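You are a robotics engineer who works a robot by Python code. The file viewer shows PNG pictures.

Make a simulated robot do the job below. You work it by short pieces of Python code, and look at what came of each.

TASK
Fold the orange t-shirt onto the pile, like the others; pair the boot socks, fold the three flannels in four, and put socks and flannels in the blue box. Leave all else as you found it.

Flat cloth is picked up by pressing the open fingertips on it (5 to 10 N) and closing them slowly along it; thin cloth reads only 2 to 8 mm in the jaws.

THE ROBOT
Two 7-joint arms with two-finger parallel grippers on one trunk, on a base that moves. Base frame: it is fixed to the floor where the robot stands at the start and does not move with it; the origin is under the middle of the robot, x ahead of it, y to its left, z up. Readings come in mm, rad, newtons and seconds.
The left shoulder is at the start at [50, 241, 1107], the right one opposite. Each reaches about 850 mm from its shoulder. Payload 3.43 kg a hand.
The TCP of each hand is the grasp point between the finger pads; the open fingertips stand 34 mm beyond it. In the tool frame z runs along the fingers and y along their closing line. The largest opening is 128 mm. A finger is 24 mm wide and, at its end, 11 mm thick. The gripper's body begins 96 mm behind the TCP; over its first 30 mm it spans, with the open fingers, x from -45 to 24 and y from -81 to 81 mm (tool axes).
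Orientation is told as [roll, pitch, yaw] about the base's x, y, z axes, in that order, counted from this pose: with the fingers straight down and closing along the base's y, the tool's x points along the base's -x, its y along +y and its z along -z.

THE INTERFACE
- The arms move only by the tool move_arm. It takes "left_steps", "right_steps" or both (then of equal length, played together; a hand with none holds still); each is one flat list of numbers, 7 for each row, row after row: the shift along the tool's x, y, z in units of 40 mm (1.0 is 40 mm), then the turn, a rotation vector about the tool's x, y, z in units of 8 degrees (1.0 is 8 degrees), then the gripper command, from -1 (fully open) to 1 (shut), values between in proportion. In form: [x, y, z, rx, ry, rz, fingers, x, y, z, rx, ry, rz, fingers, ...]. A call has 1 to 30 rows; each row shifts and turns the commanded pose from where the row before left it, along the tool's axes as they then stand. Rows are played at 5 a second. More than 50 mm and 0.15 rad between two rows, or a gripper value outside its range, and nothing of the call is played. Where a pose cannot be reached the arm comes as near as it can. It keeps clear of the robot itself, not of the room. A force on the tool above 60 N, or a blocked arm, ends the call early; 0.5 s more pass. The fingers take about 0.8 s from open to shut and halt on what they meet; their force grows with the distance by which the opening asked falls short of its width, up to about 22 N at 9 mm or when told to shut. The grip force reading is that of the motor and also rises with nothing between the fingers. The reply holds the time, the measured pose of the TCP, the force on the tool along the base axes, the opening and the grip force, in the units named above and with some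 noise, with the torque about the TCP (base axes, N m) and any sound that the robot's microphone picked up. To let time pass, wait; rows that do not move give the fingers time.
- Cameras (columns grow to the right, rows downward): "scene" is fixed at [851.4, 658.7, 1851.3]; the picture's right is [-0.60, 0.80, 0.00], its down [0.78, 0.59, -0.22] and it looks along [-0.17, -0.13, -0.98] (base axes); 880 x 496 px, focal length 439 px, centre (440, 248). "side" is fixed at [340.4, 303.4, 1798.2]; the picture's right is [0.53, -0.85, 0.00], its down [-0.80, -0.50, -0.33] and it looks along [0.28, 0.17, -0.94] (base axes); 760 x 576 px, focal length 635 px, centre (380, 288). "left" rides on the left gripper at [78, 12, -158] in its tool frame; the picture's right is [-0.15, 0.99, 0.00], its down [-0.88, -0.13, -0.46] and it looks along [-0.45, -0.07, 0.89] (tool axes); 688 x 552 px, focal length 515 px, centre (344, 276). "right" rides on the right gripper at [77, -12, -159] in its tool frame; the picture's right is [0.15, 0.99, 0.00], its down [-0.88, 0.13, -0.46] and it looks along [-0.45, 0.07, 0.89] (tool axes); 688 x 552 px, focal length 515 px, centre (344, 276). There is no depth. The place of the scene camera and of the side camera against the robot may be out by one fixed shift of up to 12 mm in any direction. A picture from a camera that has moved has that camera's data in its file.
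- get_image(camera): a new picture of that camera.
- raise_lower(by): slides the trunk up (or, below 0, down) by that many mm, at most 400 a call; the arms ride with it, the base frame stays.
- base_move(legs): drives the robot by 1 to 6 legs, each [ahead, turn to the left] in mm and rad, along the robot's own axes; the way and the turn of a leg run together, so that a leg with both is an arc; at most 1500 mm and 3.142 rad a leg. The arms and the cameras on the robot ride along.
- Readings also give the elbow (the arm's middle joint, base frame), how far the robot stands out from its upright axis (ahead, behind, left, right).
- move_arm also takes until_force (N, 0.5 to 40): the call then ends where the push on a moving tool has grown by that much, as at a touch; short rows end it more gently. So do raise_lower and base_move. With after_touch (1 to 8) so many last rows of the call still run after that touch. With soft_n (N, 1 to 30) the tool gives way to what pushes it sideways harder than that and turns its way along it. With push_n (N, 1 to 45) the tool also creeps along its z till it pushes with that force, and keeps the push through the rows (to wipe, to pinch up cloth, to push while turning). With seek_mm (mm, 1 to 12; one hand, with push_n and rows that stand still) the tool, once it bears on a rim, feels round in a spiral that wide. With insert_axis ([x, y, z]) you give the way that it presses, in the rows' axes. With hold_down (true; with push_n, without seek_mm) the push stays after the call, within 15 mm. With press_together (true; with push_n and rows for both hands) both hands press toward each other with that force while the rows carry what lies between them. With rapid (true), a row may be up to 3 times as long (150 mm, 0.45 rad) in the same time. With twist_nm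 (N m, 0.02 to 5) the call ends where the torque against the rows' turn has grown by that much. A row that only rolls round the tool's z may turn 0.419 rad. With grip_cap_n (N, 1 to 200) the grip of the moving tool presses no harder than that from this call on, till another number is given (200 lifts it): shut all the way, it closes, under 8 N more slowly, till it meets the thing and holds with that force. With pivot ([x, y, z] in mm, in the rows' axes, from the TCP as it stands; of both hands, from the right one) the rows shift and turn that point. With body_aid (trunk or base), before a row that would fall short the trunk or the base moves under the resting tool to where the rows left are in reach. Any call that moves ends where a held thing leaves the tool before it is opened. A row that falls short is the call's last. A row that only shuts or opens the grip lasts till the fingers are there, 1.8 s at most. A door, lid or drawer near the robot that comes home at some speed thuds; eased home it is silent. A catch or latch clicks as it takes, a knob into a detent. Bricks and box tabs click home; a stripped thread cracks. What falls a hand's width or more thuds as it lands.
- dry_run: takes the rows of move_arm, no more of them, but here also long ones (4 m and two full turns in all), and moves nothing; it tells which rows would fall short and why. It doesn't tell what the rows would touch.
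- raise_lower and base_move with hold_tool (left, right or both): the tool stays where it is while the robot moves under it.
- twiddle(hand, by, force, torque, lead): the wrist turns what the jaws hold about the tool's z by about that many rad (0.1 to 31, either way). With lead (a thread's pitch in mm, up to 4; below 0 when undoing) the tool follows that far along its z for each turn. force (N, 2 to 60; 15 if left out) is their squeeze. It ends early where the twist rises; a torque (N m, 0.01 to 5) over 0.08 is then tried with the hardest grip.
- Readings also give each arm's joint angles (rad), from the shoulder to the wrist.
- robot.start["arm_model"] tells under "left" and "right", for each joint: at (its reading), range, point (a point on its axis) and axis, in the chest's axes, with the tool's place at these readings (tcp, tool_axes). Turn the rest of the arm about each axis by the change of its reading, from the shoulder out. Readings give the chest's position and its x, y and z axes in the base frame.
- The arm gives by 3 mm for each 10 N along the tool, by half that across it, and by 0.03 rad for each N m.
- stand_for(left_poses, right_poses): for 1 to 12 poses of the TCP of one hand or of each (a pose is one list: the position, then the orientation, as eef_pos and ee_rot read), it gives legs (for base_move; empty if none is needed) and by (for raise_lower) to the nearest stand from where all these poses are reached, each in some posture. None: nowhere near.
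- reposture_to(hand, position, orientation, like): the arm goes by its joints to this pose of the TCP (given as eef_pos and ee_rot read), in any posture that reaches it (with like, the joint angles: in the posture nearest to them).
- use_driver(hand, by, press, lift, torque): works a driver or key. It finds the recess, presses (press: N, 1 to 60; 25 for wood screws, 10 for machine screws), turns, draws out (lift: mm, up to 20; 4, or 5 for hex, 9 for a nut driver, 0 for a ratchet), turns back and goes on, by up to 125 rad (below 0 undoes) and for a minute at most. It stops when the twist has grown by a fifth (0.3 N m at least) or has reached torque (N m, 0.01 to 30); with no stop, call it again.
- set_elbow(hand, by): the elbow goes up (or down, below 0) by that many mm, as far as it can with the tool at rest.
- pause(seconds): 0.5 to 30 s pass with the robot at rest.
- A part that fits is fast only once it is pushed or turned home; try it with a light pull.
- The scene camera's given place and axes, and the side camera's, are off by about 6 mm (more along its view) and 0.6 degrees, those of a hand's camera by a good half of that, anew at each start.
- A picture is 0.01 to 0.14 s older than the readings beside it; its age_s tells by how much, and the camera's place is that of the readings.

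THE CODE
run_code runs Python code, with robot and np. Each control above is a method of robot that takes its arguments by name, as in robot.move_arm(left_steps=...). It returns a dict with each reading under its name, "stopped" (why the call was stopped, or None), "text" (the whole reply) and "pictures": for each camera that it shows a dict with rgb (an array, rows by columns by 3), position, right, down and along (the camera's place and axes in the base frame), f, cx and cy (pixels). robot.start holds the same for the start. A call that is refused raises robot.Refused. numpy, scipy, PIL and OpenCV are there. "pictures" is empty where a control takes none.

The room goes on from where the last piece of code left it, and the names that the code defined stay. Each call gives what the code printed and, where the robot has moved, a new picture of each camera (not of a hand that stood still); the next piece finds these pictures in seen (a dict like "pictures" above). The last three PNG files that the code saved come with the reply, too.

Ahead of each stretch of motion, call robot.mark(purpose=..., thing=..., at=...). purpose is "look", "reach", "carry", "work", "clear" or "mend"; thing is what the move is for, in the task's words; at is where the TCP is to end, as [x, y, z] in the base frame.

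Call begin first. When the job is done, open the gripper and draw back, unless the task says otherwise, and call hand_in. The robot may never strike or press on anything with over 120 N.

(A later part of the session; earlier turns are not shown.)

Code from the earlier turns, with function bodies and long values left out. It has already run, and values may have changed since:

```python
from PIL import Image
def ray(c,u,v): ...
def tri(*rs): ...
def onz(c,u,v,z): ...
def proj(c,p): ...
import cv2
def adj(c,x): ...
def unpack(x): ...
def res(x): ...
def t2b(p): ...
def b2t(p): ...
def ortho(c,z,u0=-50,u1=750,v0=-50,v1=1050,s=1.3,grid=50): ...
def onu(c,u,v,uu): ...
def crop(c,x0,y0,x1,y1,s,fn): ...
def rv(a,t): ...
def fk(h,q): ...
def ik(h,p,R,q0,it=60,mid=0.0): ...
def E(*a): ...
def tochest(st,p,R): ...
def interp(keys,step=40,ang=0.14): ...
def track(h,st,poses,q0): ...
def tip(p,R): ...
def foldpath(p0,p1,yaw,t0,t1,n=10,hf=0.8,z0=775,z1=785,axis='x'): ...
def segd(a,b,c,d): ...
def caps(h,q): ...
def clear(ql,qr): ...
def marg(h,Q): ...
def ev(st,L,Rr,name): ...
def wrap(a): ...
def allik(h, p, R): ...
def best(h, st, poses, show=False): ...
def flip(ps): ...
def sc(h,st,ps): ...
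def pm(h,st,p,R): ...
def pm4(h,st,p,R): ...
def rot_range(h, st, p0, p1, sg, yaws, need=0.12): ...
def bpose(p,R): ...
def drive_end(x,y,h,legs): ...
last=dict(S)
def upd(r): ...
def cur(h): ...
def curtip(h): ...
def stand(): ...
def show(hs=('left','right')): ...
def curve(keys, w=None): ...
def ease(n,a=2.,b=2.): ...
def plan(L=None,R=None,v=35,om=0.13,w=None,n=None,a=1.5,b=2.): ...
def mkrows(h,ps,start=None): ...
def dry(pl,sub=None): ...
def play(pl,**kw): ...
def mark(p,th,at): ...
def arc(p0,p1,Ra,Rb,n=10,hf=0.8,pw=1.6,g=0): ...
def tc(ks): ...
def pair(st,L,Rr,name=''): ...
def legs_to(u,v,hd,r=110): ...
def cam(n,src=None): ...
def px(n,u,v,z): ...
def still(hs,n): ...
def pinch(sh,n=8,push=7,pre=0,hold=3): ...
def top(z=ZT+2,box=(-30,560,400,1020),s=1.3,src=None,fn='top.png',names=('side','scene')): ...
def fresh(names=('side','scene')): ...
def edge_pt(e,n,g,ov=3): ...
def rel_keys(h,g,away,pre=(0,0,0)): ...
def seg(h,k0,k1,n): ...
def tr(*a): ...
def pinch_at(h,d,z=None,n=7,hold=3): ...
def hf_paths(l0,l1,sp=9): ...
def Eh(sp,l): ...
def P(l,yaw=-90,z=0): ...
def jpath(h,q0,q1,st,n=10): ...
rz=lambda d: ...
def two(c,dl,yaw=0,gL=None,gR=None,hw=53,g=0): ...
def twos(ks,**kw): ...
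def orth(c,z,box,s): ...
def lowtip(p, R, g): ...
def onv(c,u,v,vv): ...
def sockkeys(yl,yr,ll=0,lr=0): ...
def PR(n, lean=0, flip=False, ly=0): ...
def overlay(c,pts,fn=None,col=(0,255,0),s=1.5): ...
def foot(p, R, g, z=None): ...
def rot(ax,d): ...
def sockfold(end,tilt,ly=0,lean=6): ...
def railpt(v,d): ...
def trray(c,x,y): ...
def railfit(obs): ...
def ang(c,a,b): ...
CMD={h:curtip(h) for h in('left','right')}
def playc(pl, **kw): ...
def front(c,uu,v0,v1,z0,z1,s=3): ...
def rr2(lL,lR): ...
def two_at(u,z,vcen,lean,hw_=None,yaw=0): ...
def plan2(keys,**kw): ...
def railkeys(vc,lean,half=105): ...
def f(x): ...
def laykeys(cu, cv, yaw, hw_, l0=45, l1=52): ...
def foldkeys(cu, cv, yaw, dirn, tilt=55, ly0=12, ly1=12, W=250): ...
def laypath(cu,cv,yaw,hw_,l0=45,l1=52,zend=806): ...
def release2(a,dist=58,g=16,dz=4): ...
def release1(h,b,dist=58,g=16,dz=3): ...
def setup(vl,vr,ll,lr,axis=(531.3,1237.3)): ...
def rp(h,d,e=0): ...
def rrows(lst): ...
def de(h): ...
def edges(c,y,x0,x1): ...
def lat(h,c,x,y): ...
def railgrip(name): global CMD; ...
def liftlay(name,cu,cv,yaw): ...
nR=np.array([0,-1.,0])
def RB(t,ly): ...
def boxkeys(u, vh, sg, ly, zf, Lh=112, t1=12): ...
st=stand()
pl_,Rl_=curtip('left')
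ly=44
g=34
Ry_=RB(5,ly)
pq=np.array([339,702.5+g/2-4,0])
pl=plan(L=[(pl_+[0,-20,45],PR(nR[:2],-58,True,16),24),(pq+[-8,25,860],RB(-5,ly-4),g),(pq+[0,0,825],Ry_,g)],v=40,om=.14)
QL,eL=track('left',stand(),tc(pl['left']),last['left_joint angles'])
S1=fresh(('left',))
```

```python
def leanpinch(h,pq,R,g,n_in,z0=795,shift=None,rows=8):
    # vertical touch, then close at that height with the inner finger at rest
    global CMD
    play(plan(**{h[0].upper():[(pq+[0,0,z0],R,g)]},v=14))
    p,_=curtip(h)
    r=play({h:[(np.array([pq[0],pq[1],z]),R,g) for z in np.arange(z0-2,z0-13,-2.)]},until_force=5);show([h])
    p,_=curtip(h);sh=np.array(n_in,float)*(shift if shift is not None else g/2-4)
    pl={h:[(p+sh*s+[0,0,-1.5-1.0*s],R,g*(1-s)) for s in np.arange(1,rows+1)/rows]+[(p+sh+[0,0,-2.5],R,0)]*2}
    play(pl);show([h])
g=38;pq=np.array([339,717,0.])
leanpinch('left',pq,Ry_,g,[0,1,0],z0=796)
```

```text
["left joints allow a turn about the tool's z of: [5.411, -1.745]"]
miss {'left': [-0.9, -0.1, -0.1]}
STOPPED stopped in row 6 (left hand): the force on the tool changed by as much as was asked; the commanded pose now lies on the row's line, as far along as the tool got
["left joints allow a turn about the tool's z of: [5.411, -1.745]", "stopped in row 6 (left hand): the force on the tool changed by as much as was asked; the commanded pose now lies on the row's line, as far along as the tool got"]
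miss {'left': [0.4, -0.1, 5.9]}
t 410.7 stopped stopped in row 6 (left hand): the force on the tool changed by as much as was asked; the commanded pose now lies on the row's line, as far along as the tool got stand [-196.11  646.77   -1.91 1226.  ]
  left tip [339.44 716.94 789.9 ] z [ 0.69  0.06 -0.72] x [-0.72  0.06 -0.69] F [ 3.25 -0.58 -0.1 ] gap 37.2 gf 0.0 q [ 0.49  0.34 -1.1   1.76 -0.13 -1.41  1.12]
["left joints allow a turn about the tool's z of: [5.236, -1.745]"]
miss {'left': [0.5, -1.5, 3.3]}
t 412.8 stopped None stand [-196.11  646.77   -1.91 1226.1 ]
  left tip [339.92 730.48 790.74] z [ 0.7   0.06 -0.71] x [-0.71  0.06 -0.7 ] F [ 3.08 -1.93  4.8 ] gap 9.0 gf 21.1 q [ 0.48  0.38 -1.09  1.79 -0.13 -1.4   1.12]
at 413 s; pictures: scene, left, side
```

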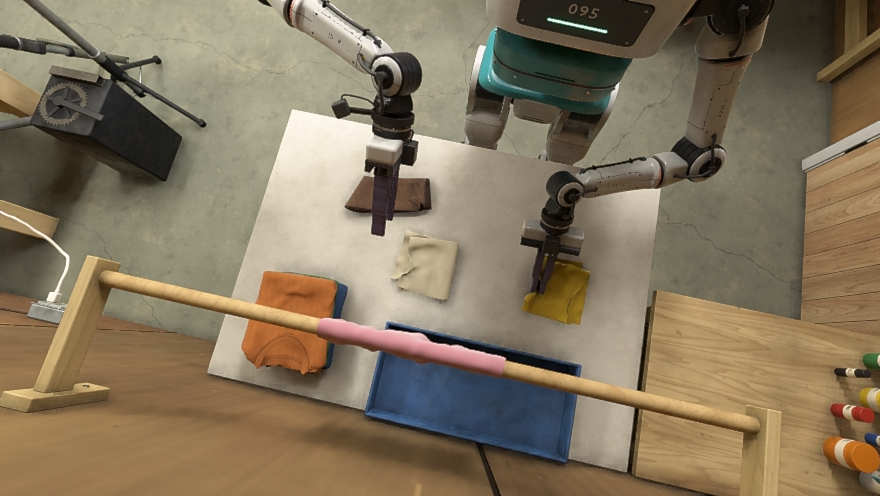

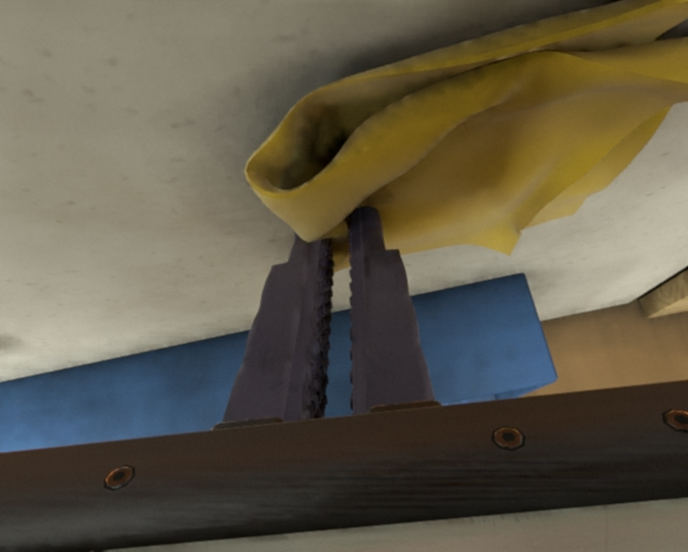

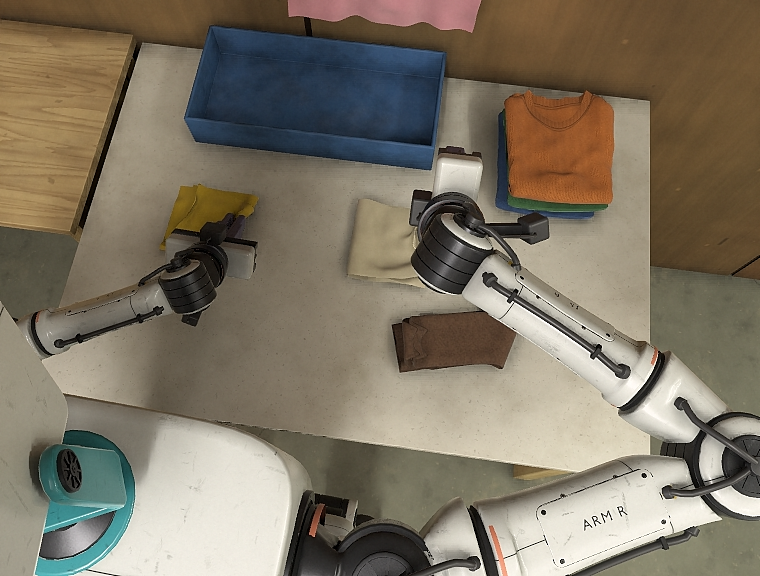

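```python
p,R=curtip('left')
mark('carry','yellow flannel',[568,770,840])
pl=plan(L=[(p+[0,5,25],R,0),(p+[4,28,95],RB(3,ly),0),(p+[30,25,190],RB(0,ly),0)],v=24);d=dry(pl)
if 'fall short' not in d['text']: play(pl);show(['left'])
S1=fresh(('side','scene','right'));crop(S1['scene'],490,200,650,360,6,'a.png');Image.fromarray(S1['right']['rgb']).save('b.png')
```

```text
dry 11 rows: every row is in reach
["left joints allow a turn about the tool's z of: [5.236, -2.269]"]
miss {'left': [1.0, 1.8, -3.4]}
t 415.6 stopped None stand [-196.11  646.77   -1.91 1226.1 ]
  left tip [370.9  757.23 977.38] z [ 0.69  0.01 -0.72] x [-0.72 -0.   -0.69] F [ 2.53  0.51 -0.4 ] gap 8.7 gf 21.1 q [ 0.75  0.42 -0.82  2.06  0.25 -1.76  0.94]
at 416 s; pictures: scene, left, side, a.png, b.png
```

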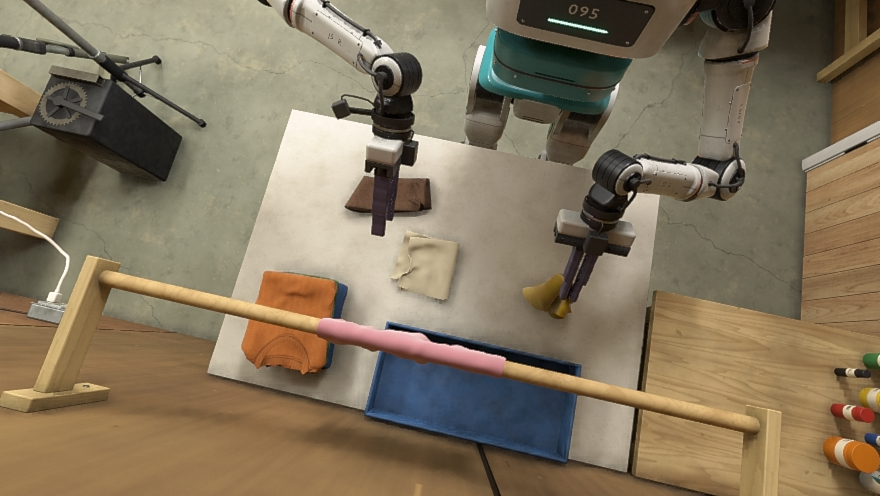

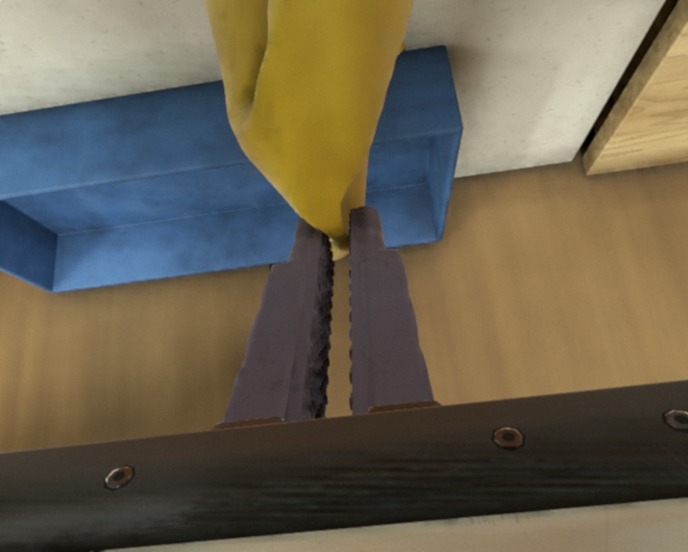

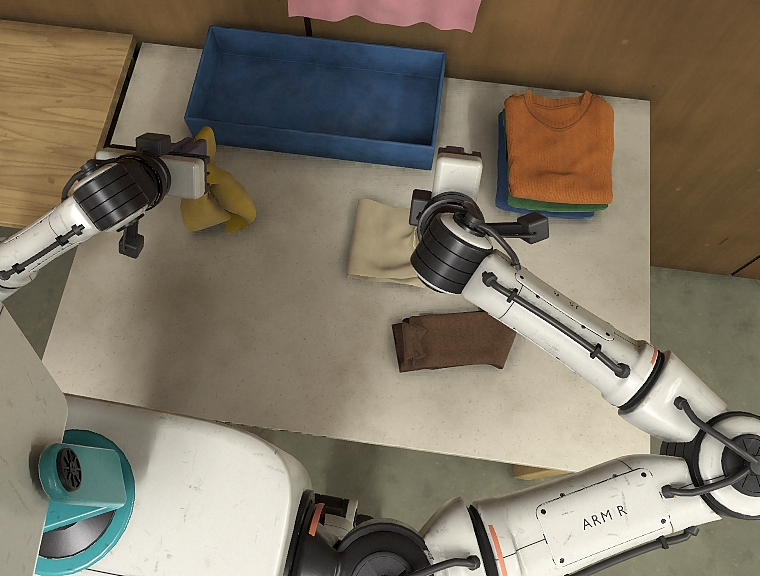

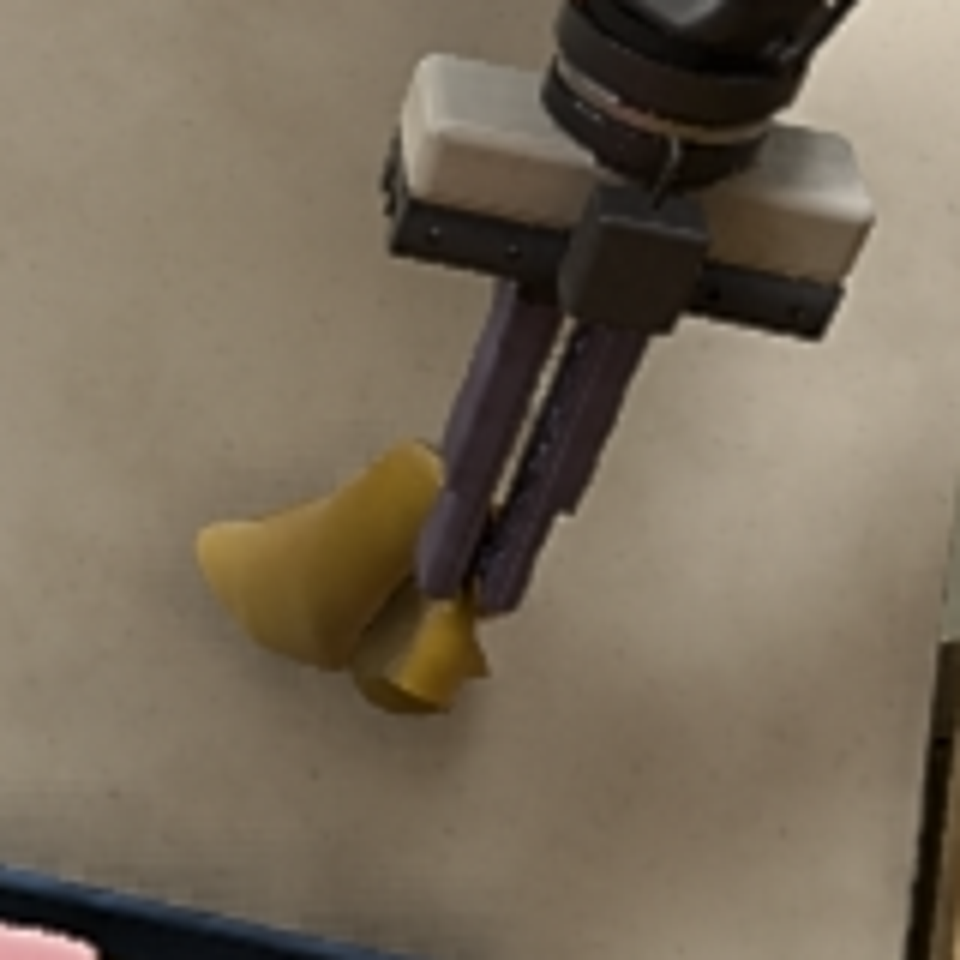

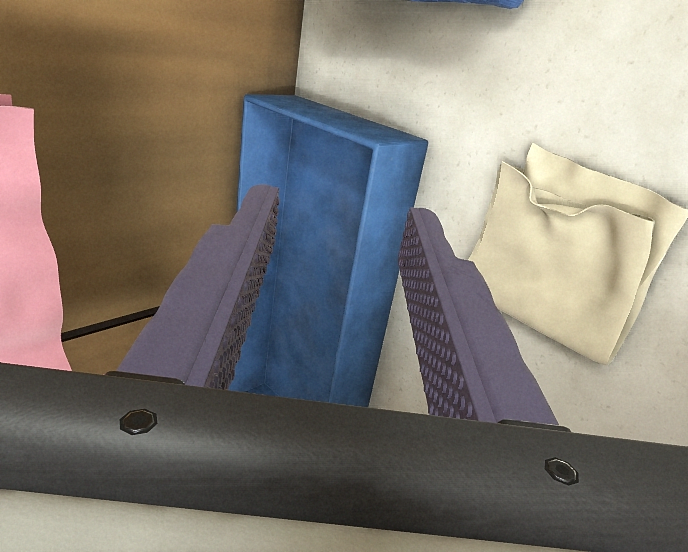

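```python
crop(S1['side'],150,105,290,255,7,'a.png')
Sd,Sc=cam('side',S1),cam('scene',S1)
def epi(c1,x,y,c2,zs):
    out=[]
    for z in zs:
        p=b2t(onz(c1,x,y,z));q=t2b(p)-c2['position'];d=q@c2['along'];out.append((z,p[:2].round().tolist(),round(c2['cx']+c2['f']*(q@c2['right'])/d),round(c2['cy']+c2['f']*(q@c2['down'])/d)))
    return out
print(epi(Sc,523.5,289,Sd,range(780,960,20)))
print(epi(Sc,559,274,Sd,range(780,980,20)))
print(epi(Sc,558,318,Sd,range(860,1000,20)))
```

```text
[(780, [346.0, 694.0], 255, 224), (800, [349.0, 691.0], 255, 218), (820, [353.0, 688.0], 255, 212), (840, [356.0, 685.0], 255, 205), (860, [359.0, 682.0], 255, 198), (880, [362.0, 678.0], 255, 191), (900, [366.0, 675.0], 255, 183), (920, [369.0, 672.0], 255, 176), (940, [372.0, 669.0], 255, 168)]
[(780, [291.0, 773.0], 205, 247), (800, [295.0, 768.0], 205, 241), (820, [299.0, 764.0], 205, 234), (840, [304.0, 759.0], 205, 227), (860, [308.0, 755.0], 205, 220), (880, [312.0, 750.0], 205, 213), (900, [316.0, 746.0], 205, 205), (920, [321.0, 741.0], 205, 197), (940, [325.0, 736.0], 206, 189), (960, [329.0, 732.0], 206, 181)]
[(860, [407.0, 768.0], 210, 167), (880, [409.0, 763.0], 211, 160), (900, [411.0, 759.0], 211, 152), (920, [414.0, 754.0], 211, 145), (940, [416.0, 749.0], 211, 137), (960, [418.0, 744.0], 211, 129), (980, [421.0, 739.0], 211, 121)]
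at 416 s; pictures: a.png
```

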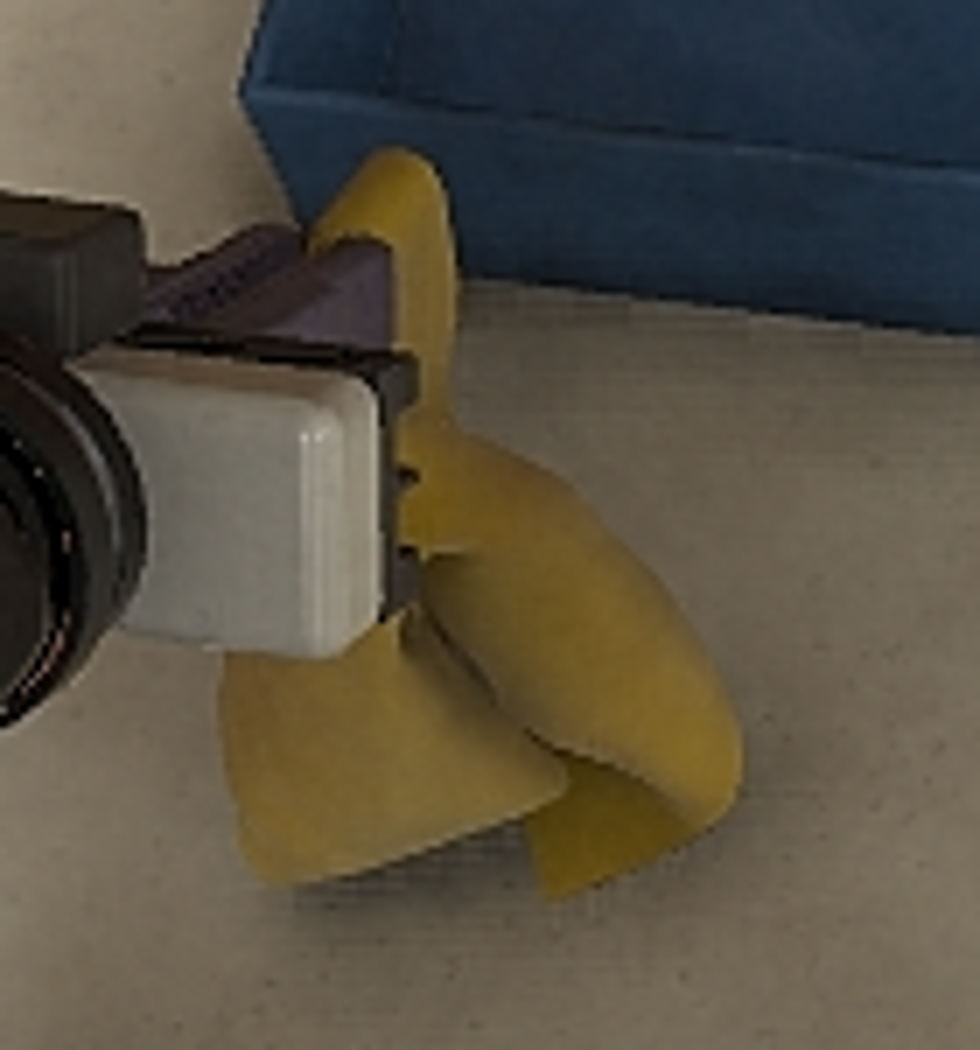

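```python
mark('mend','yellow flannel',[321,690,834])
ks=[(np.array([362,805,990.]),RB(0,ly),0),(np.array([352,868,975.]),RB(0,ly),0),(np.array([350,850,935.]),RB(5,ly),0),(np.array([348,795,875.]),RB(12,ly),0),(np.array([346,738,830.]),RB(20,ly),0),(np.array([345,700,812.]),RB(25,ly),0)]
pl=plan(L=ks,v=24);d=dry(pl)
if 'fall short' not in d['text']: play(pl);show(['left'])
top(z=788,box=(200,450,640,920),s=3.1,src=fresh(),fn='t0.png')
```

```text
dry 21 rows: every row is in reach
["left joints allow a turn about the tool's z of: [4.887, -1.745]"]
miss {'left': [-0.2, -0.8, -0.6]}
t 421.2 stopped None stand [-196.11  646.77   -1.91 1226.4 ]
  left tip [344.79 699.15 811.45] z [ 0.69  0.3  -0.66] x [-0.72  0.29 -0.63] F [ 1.34  0.06 -0.8 ] gap 8.8 gf 21.3 q [ 0.59  0.11 -1.2   1.55 -0.27 -1.69  0.95]
at 421 s; pictures: scene, left, side, t0.png
```

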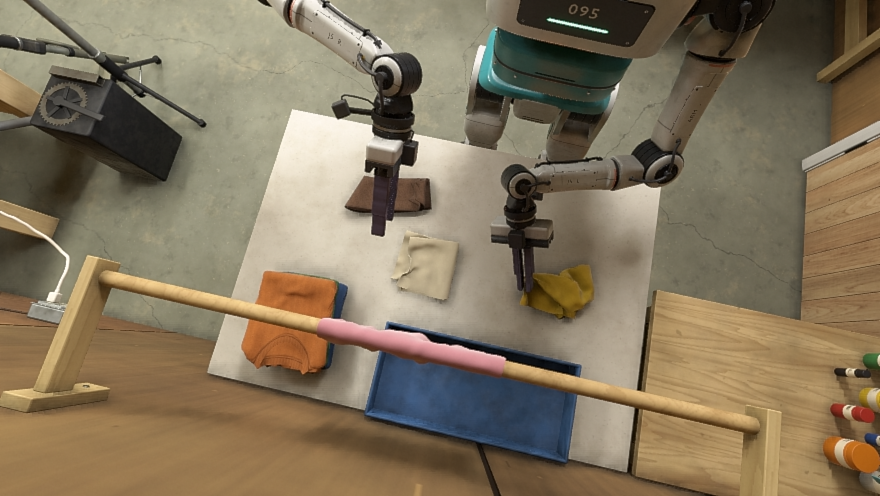

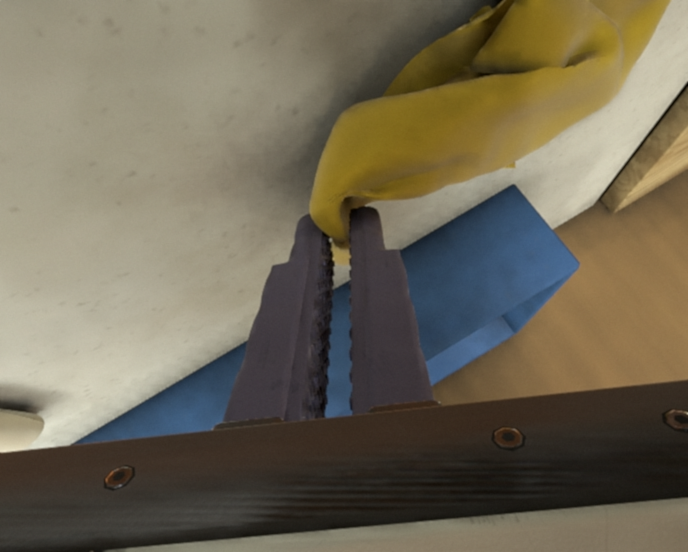

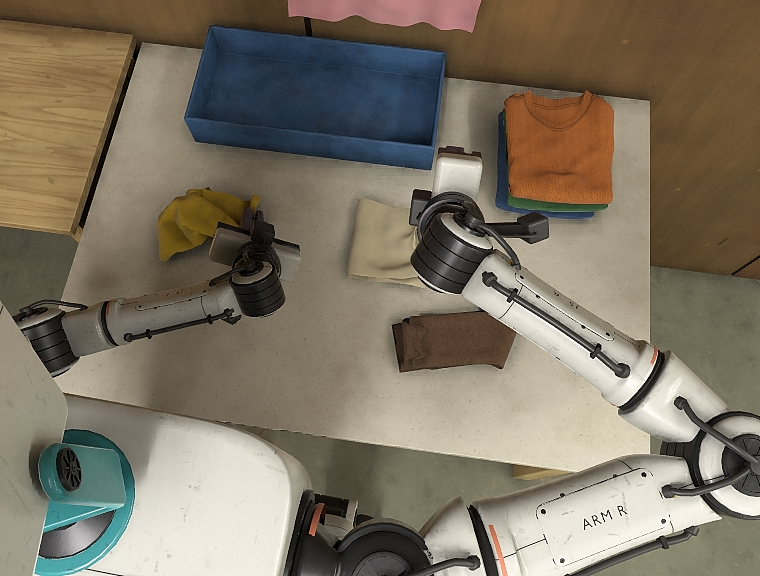

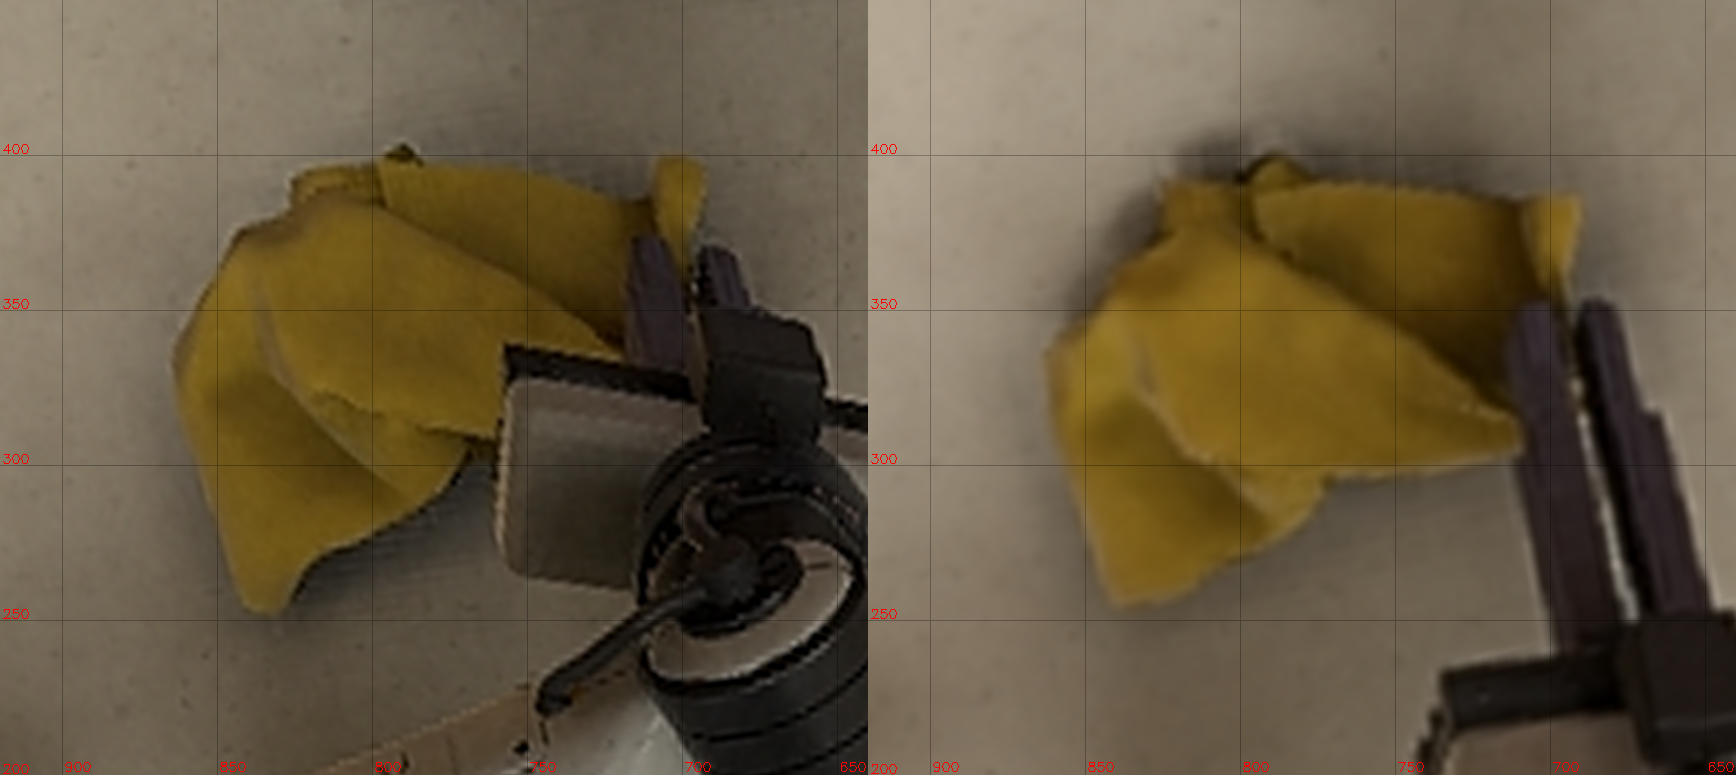

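```python
def avg(name,n=6):
    cs=[fresh((name,))[name] for _ in range(n)];c=dict(cs[0]);c['rgb']=np.mean([x['rgb'] for x in cs],0);return c
def enh(im,s,gain=1.8,off=20):
    im=cv2.resize(np.ascontiguousarray(im).astype(np.float32),None,fx=s,fy=s,interpolation=cv2.INTER_CUBIC)
    bl=cv2.GaussianBlur(im,(0,0),s*2.0);im=im+1.0*(im-bl);return np.clip((im-off)*gain,0,255).astype(np.uint8)
A1=avg('side');A2=avg('scene')
Image.fromarray(enh(A1['rgb'][175:275,145:280],8)).save('a.png')
Image.fromarray(enh(A2['rgb'][250:335,505:610][::-1,::-1],10)).save('b.png')
```

```text
at 421 s; pictures: a.png, b.png
```

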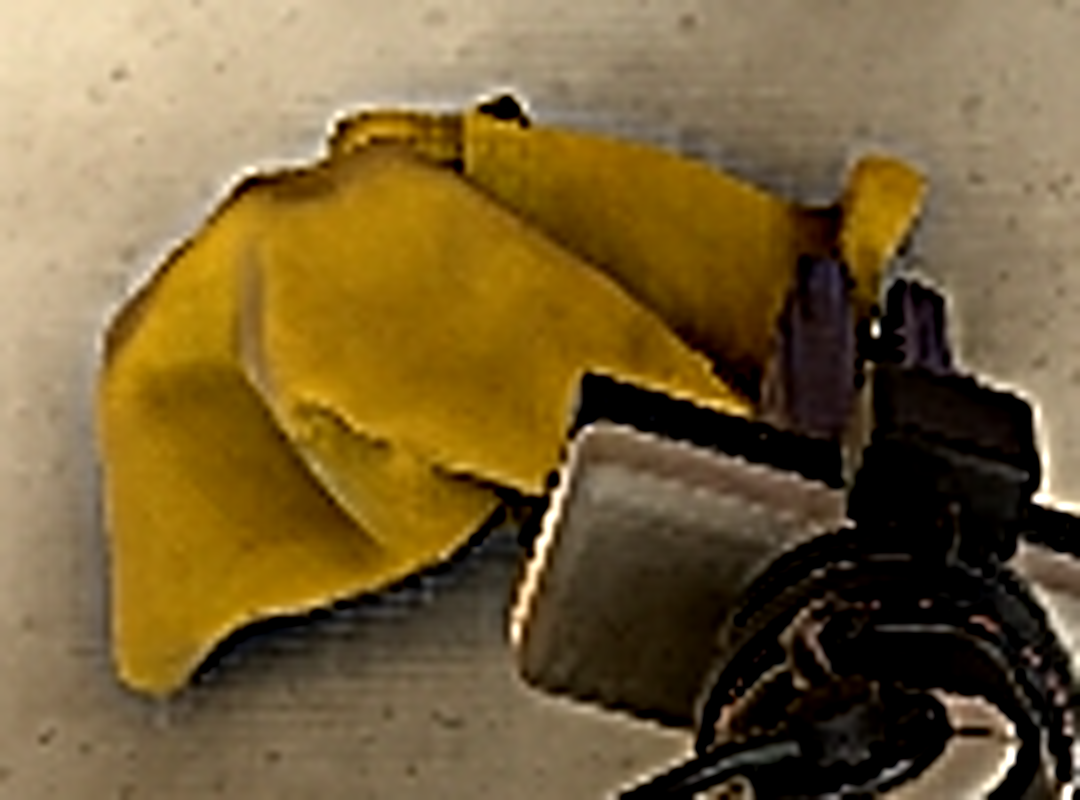

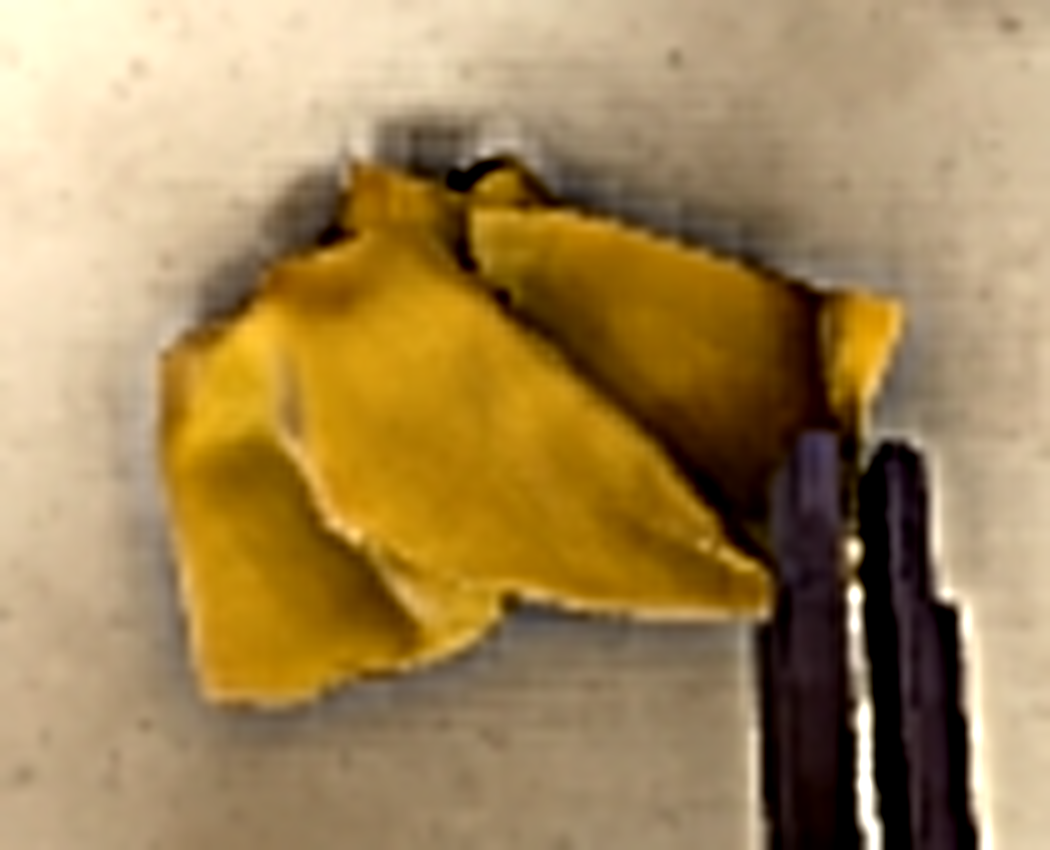

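```python
ks=[(np.array([340,715,880.]),RB(12,40),0),(np.array([315,730,990.]),RB(3,30),0),(np.array([285,700,1085.]),RB(0,22),0)]
pl=plan(L=ks,v=35);d=dry(pl)
mark('mend','yellow flannel',[272,700,1116])
if 'fall short' not in d['text']: play(pl);show(['left'])
A1=avg('side',3);A2=avg('scene',3)
Image.fromarray(enh(A1['rgb'][120:330,130:330],4.5,1.5)).save('a.png')
Image.fromarray(enh(A2['rgb'][170:320,470:620][::-1,::-1],6,1.5)).save('b.png')
```

```text
dry 11 rows: every row is in reach
["left joints allow a turn about the tool's z of: [4.363, -1.571]"]
miss {'left': [-1.5, 0.1, -1.1]}
t 424.1 stopped None stand [-196.2   646.81   -1.91 1221.3 ]
  left tip [ 283.51  700.06 1083.88] z [ 0.37  0.   -0.93] x [-0.93  0.   -0.37] F [ 0.88 -0.72  1.4 ] gap 8.7 gf 20.5 q [ 1.47  0.36 -1.08  1.91  1.21 -2.    1.4 ]
at 425 s; pictures: scene, left, side, a.png, b.png
```

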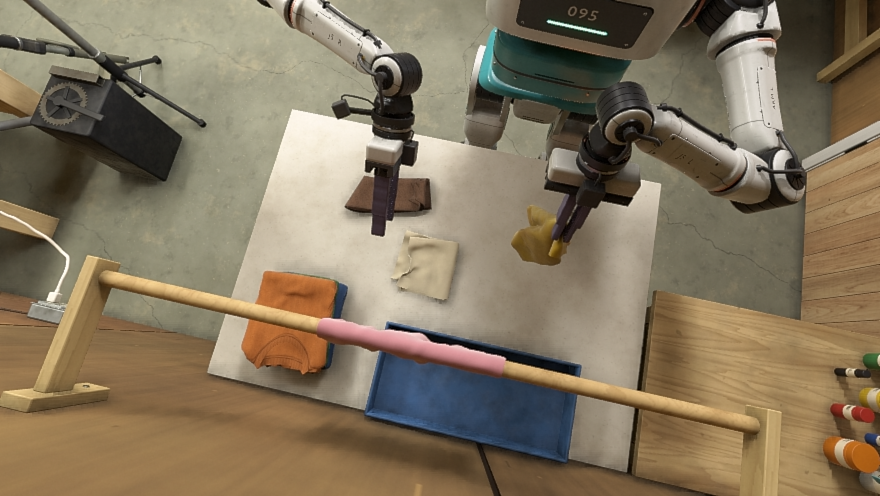

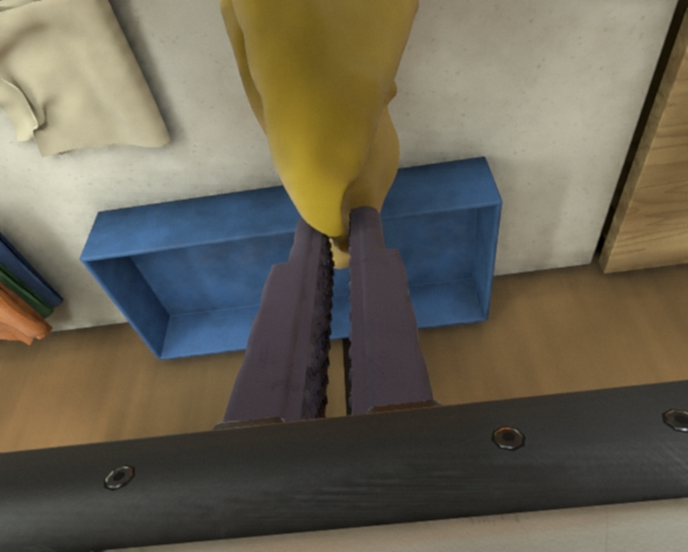

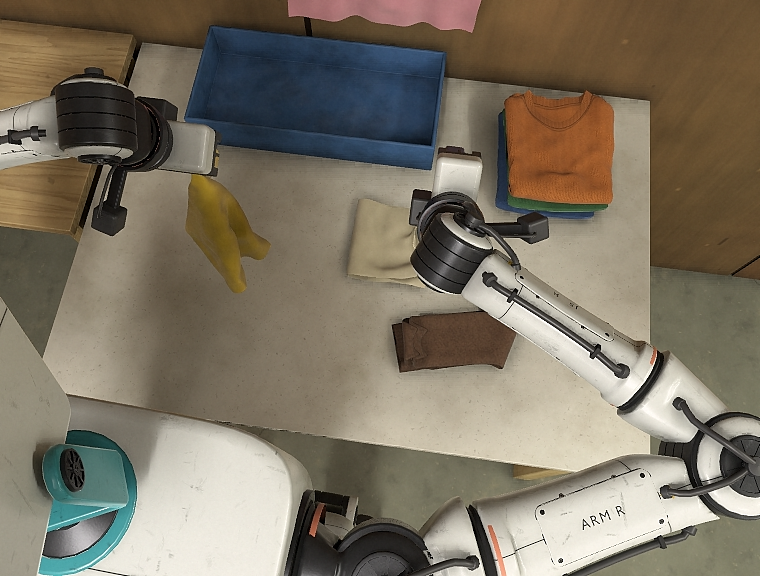

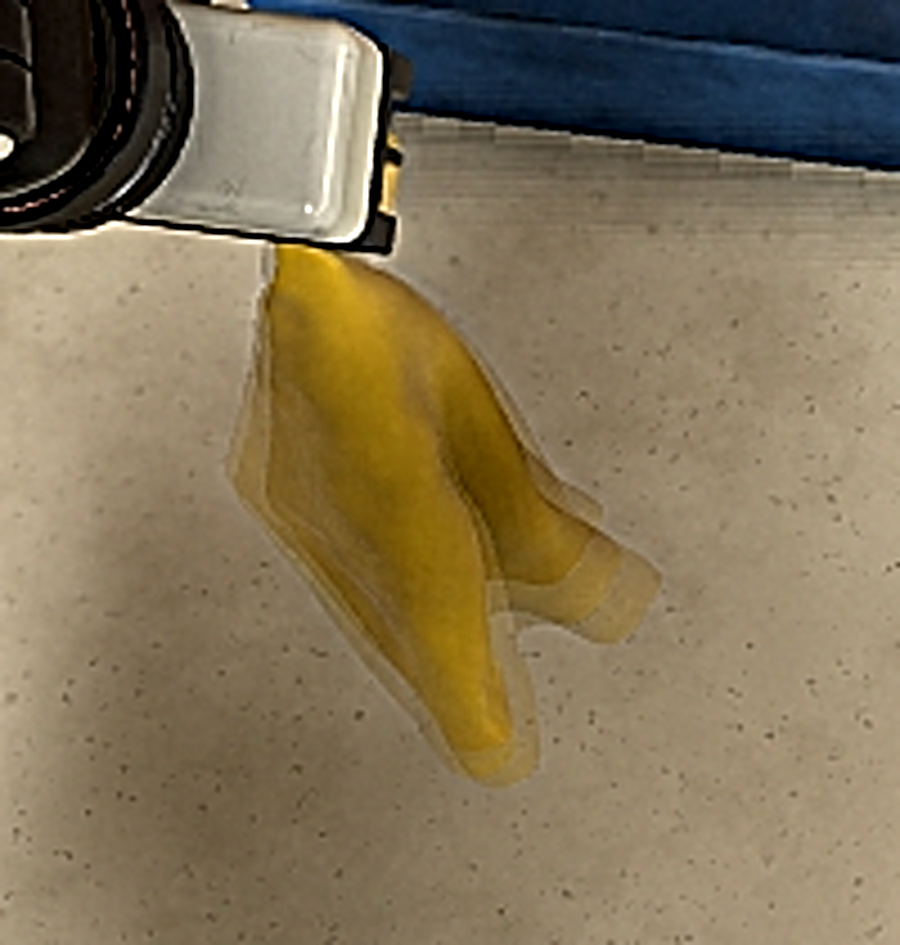

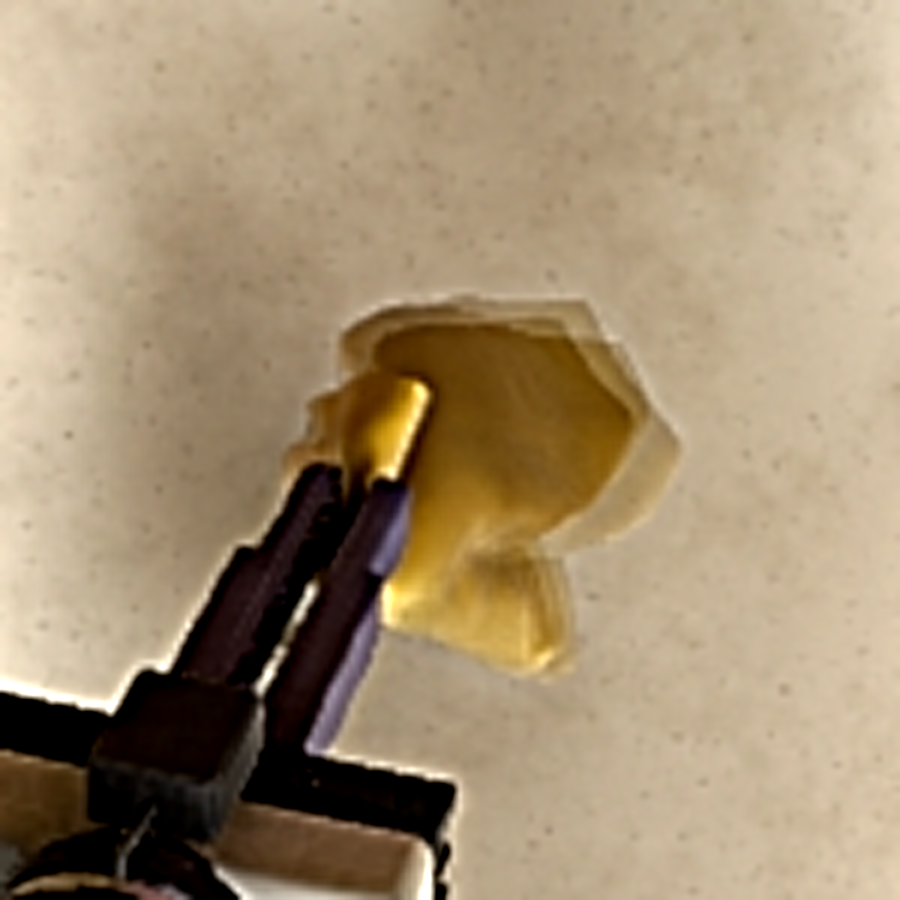

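```python
A1=avg('side',3);A2=avg('scene',3)
Image.fromarray(enh(A1['rgb'][150:330,150:330],5,1.5)).save('a.png')
Image.fromarray(enh(A2['rgb'][180:290,490:600],8,1.5)).save('b.png')
```

```text
at 428 s; pictures: a.png, b.png
```

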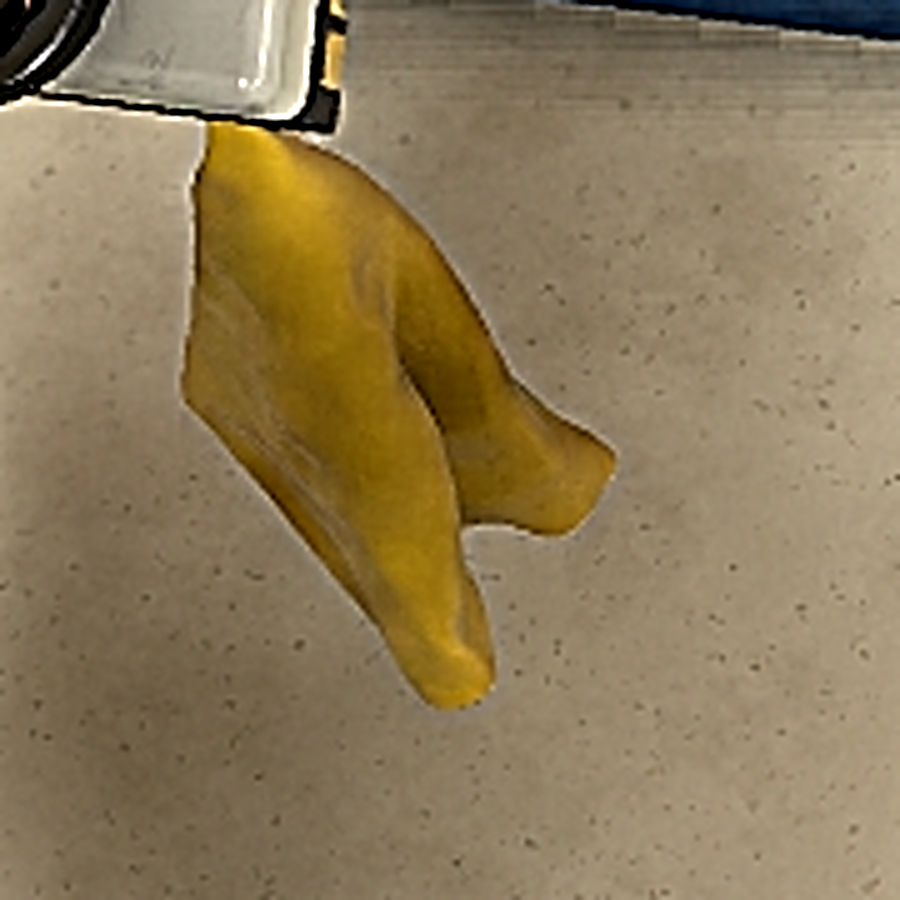

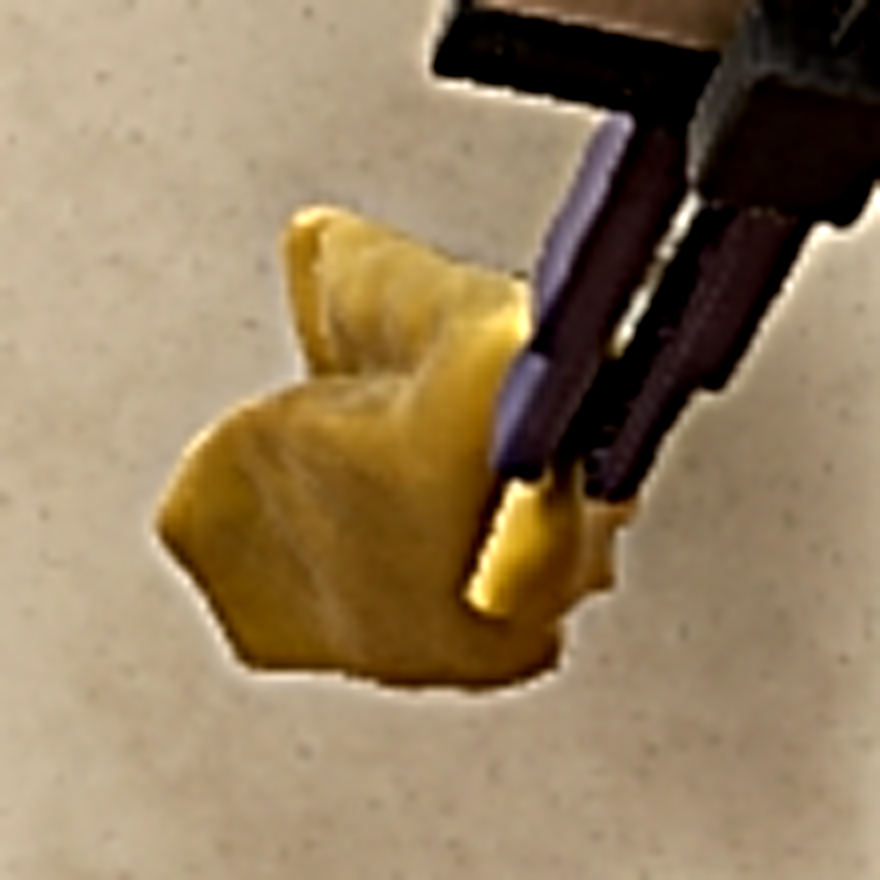

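```python
Sd,Sc=cam('side',{'side':A1}),cam('scene',{'scene':A2})
def tri2(a,b):
    p,e=tri(ray(Sd,*a),ray(Sc,*b));return b2t(p).round(),np.round(e,1)
print(tri2((241,291),(529,206)),tri2((273,242),(510,246)),tri2((187,227),(556,216)))
print(curtip('left')[0])
```

```text
(array([180., 655., 911.]), array([1.9, 1.9])) (array([274., 631., 887.]), array([0.1, 0.1])) (array([ 227.,  705., 1024.]), array([11.6, 11.6]))
[ 283.51  700.06 1083.88]
at 428 s; pictures: none, as the robot has not moved
```

```python
def Rzx(z,x):
    z=np.array(z,float);z/=np.linalg.norm(z);x=np.array(x,float);x=x-z*(x@z);x/=np.linalg.norm(x);return np.c_[x,np.cross(z,x),z]
RRh=Rzx([.3,1,-.05],[0,0,1])
pl=plan(L=[(np.array([315,715,1090.]),P(25,-100),0)],R=[(np.array([300,430,1040.]),Rzx([.6,.6,-.4],[0,-.6,.8]),50),(np.array([265,490,1005.]),RRh,50)],v=30,om=.12)
d=dry(pl)
QL,eL=track('left',stand(),tc(pl['left']),last['left_joint angles']);QR,eR=track('right',stand(),tc(pl['right']),last['right_joint angles'])
cl=[round(clear(a,b)) for a,b in zip(QL,QR)];print(cl)
mark('mend','yellow flannel',[255,458,1007])
if 'fall short' not in d['text']: play(pl);show()
```

```text
dry 23 rows: right hand would fall short: row 15, 16, 17, 18, 19, 20, 21, 22 (row 15: joint 7 at its end (1 is at the shoulder); short by 3.0 mm and 0.087 rad; another posture of the arm reaches the last pose; with body_aid the robot looks for a place from which the rows are in reach)
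[175, 179, 177, 176, 176, 178, 180, 184, 189, 195, 201, 209, 217, 227, 233, 229, 224, 220, 216, 211, 207, 204, 203]
at 428 s; pictures: scene, side
```

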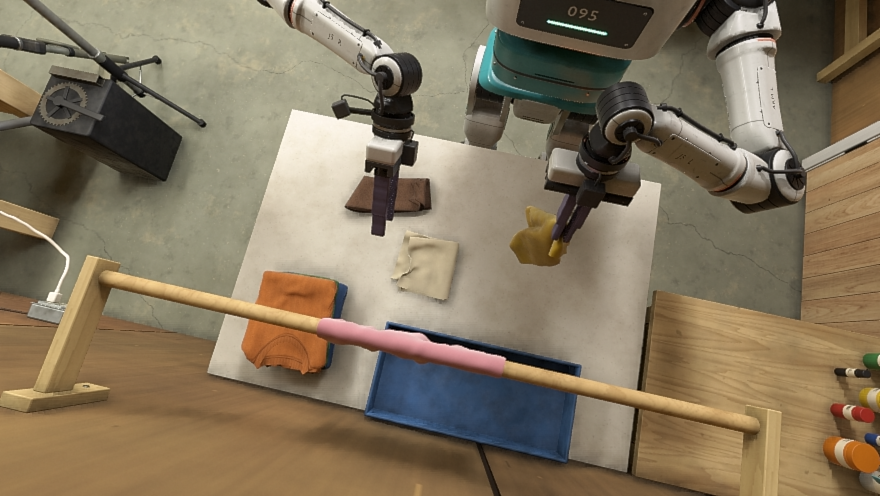

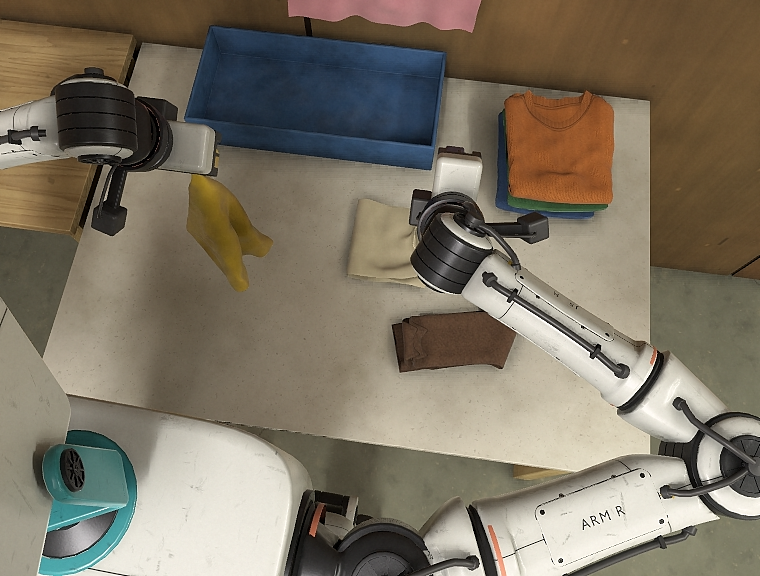

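```python
RRh=Rzx([.3,1,-.12],[0,0,-1])
pl=plan(L=[(np.array([315,715,1090.]),P(25,-100),0)],R=[(np.array([270,490,945.]),RRh,50)],v=30,om=.12)
d=dry(pl)
QL,eL=track('left',stand(),tc(pl['left']),last['left_joint angles']);QR,eR=track('right',stand(),tc(pl['right']),last['right_joint angles'])
cl=[round(clear(a,b)) for a,b in zip(QL,QR)];print(cl)
mark('mend','yellow flannel',[260,458,949])
if 'fall short' not in d['text']: play(pl);show()
```

```text
dry 17 rows: every row is in reach
[176, 184, 193, 204, 215, 228, 241, 242, 239, 237, 235, 234, 233, 232, 232, 232, 232]
["left joints allow a turn about the tool's z of: [2.618, -3.491]", "right joints allow a turn about the tool's z of: [4.887, -1.571]"]
miss {'left': [0.3, -0.1, 1.5], 'right': [0.1, -0.0, 1.0]}
t 432.3 stopped None stand [-196.11  646.77   -1.91 1222.9 ]
  left tip [ 315.26  714.86 1091.52] z [ 0.43 -0.   -0.91] x [0.16 0.98 0.07] F [0.56 0.52 1.2 ] gap 2.4 gf 7.1 q [ 1.77  0.49 -1.43  1.88  1.37 -1.67 -0.36]
  right tip [270.12 489.99 946.04] z [ 0.28  0.95 -0.11] x [-0.03 -0.11 -0.99] F [ 0.59  1.82 -1.9 ] gap 49.6 gf 0.0 q [ 0.55  1.08 -1.    1.58  2.85 -0.87 -1.95]
at 432 s; pictures: scene, right, left, side
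```

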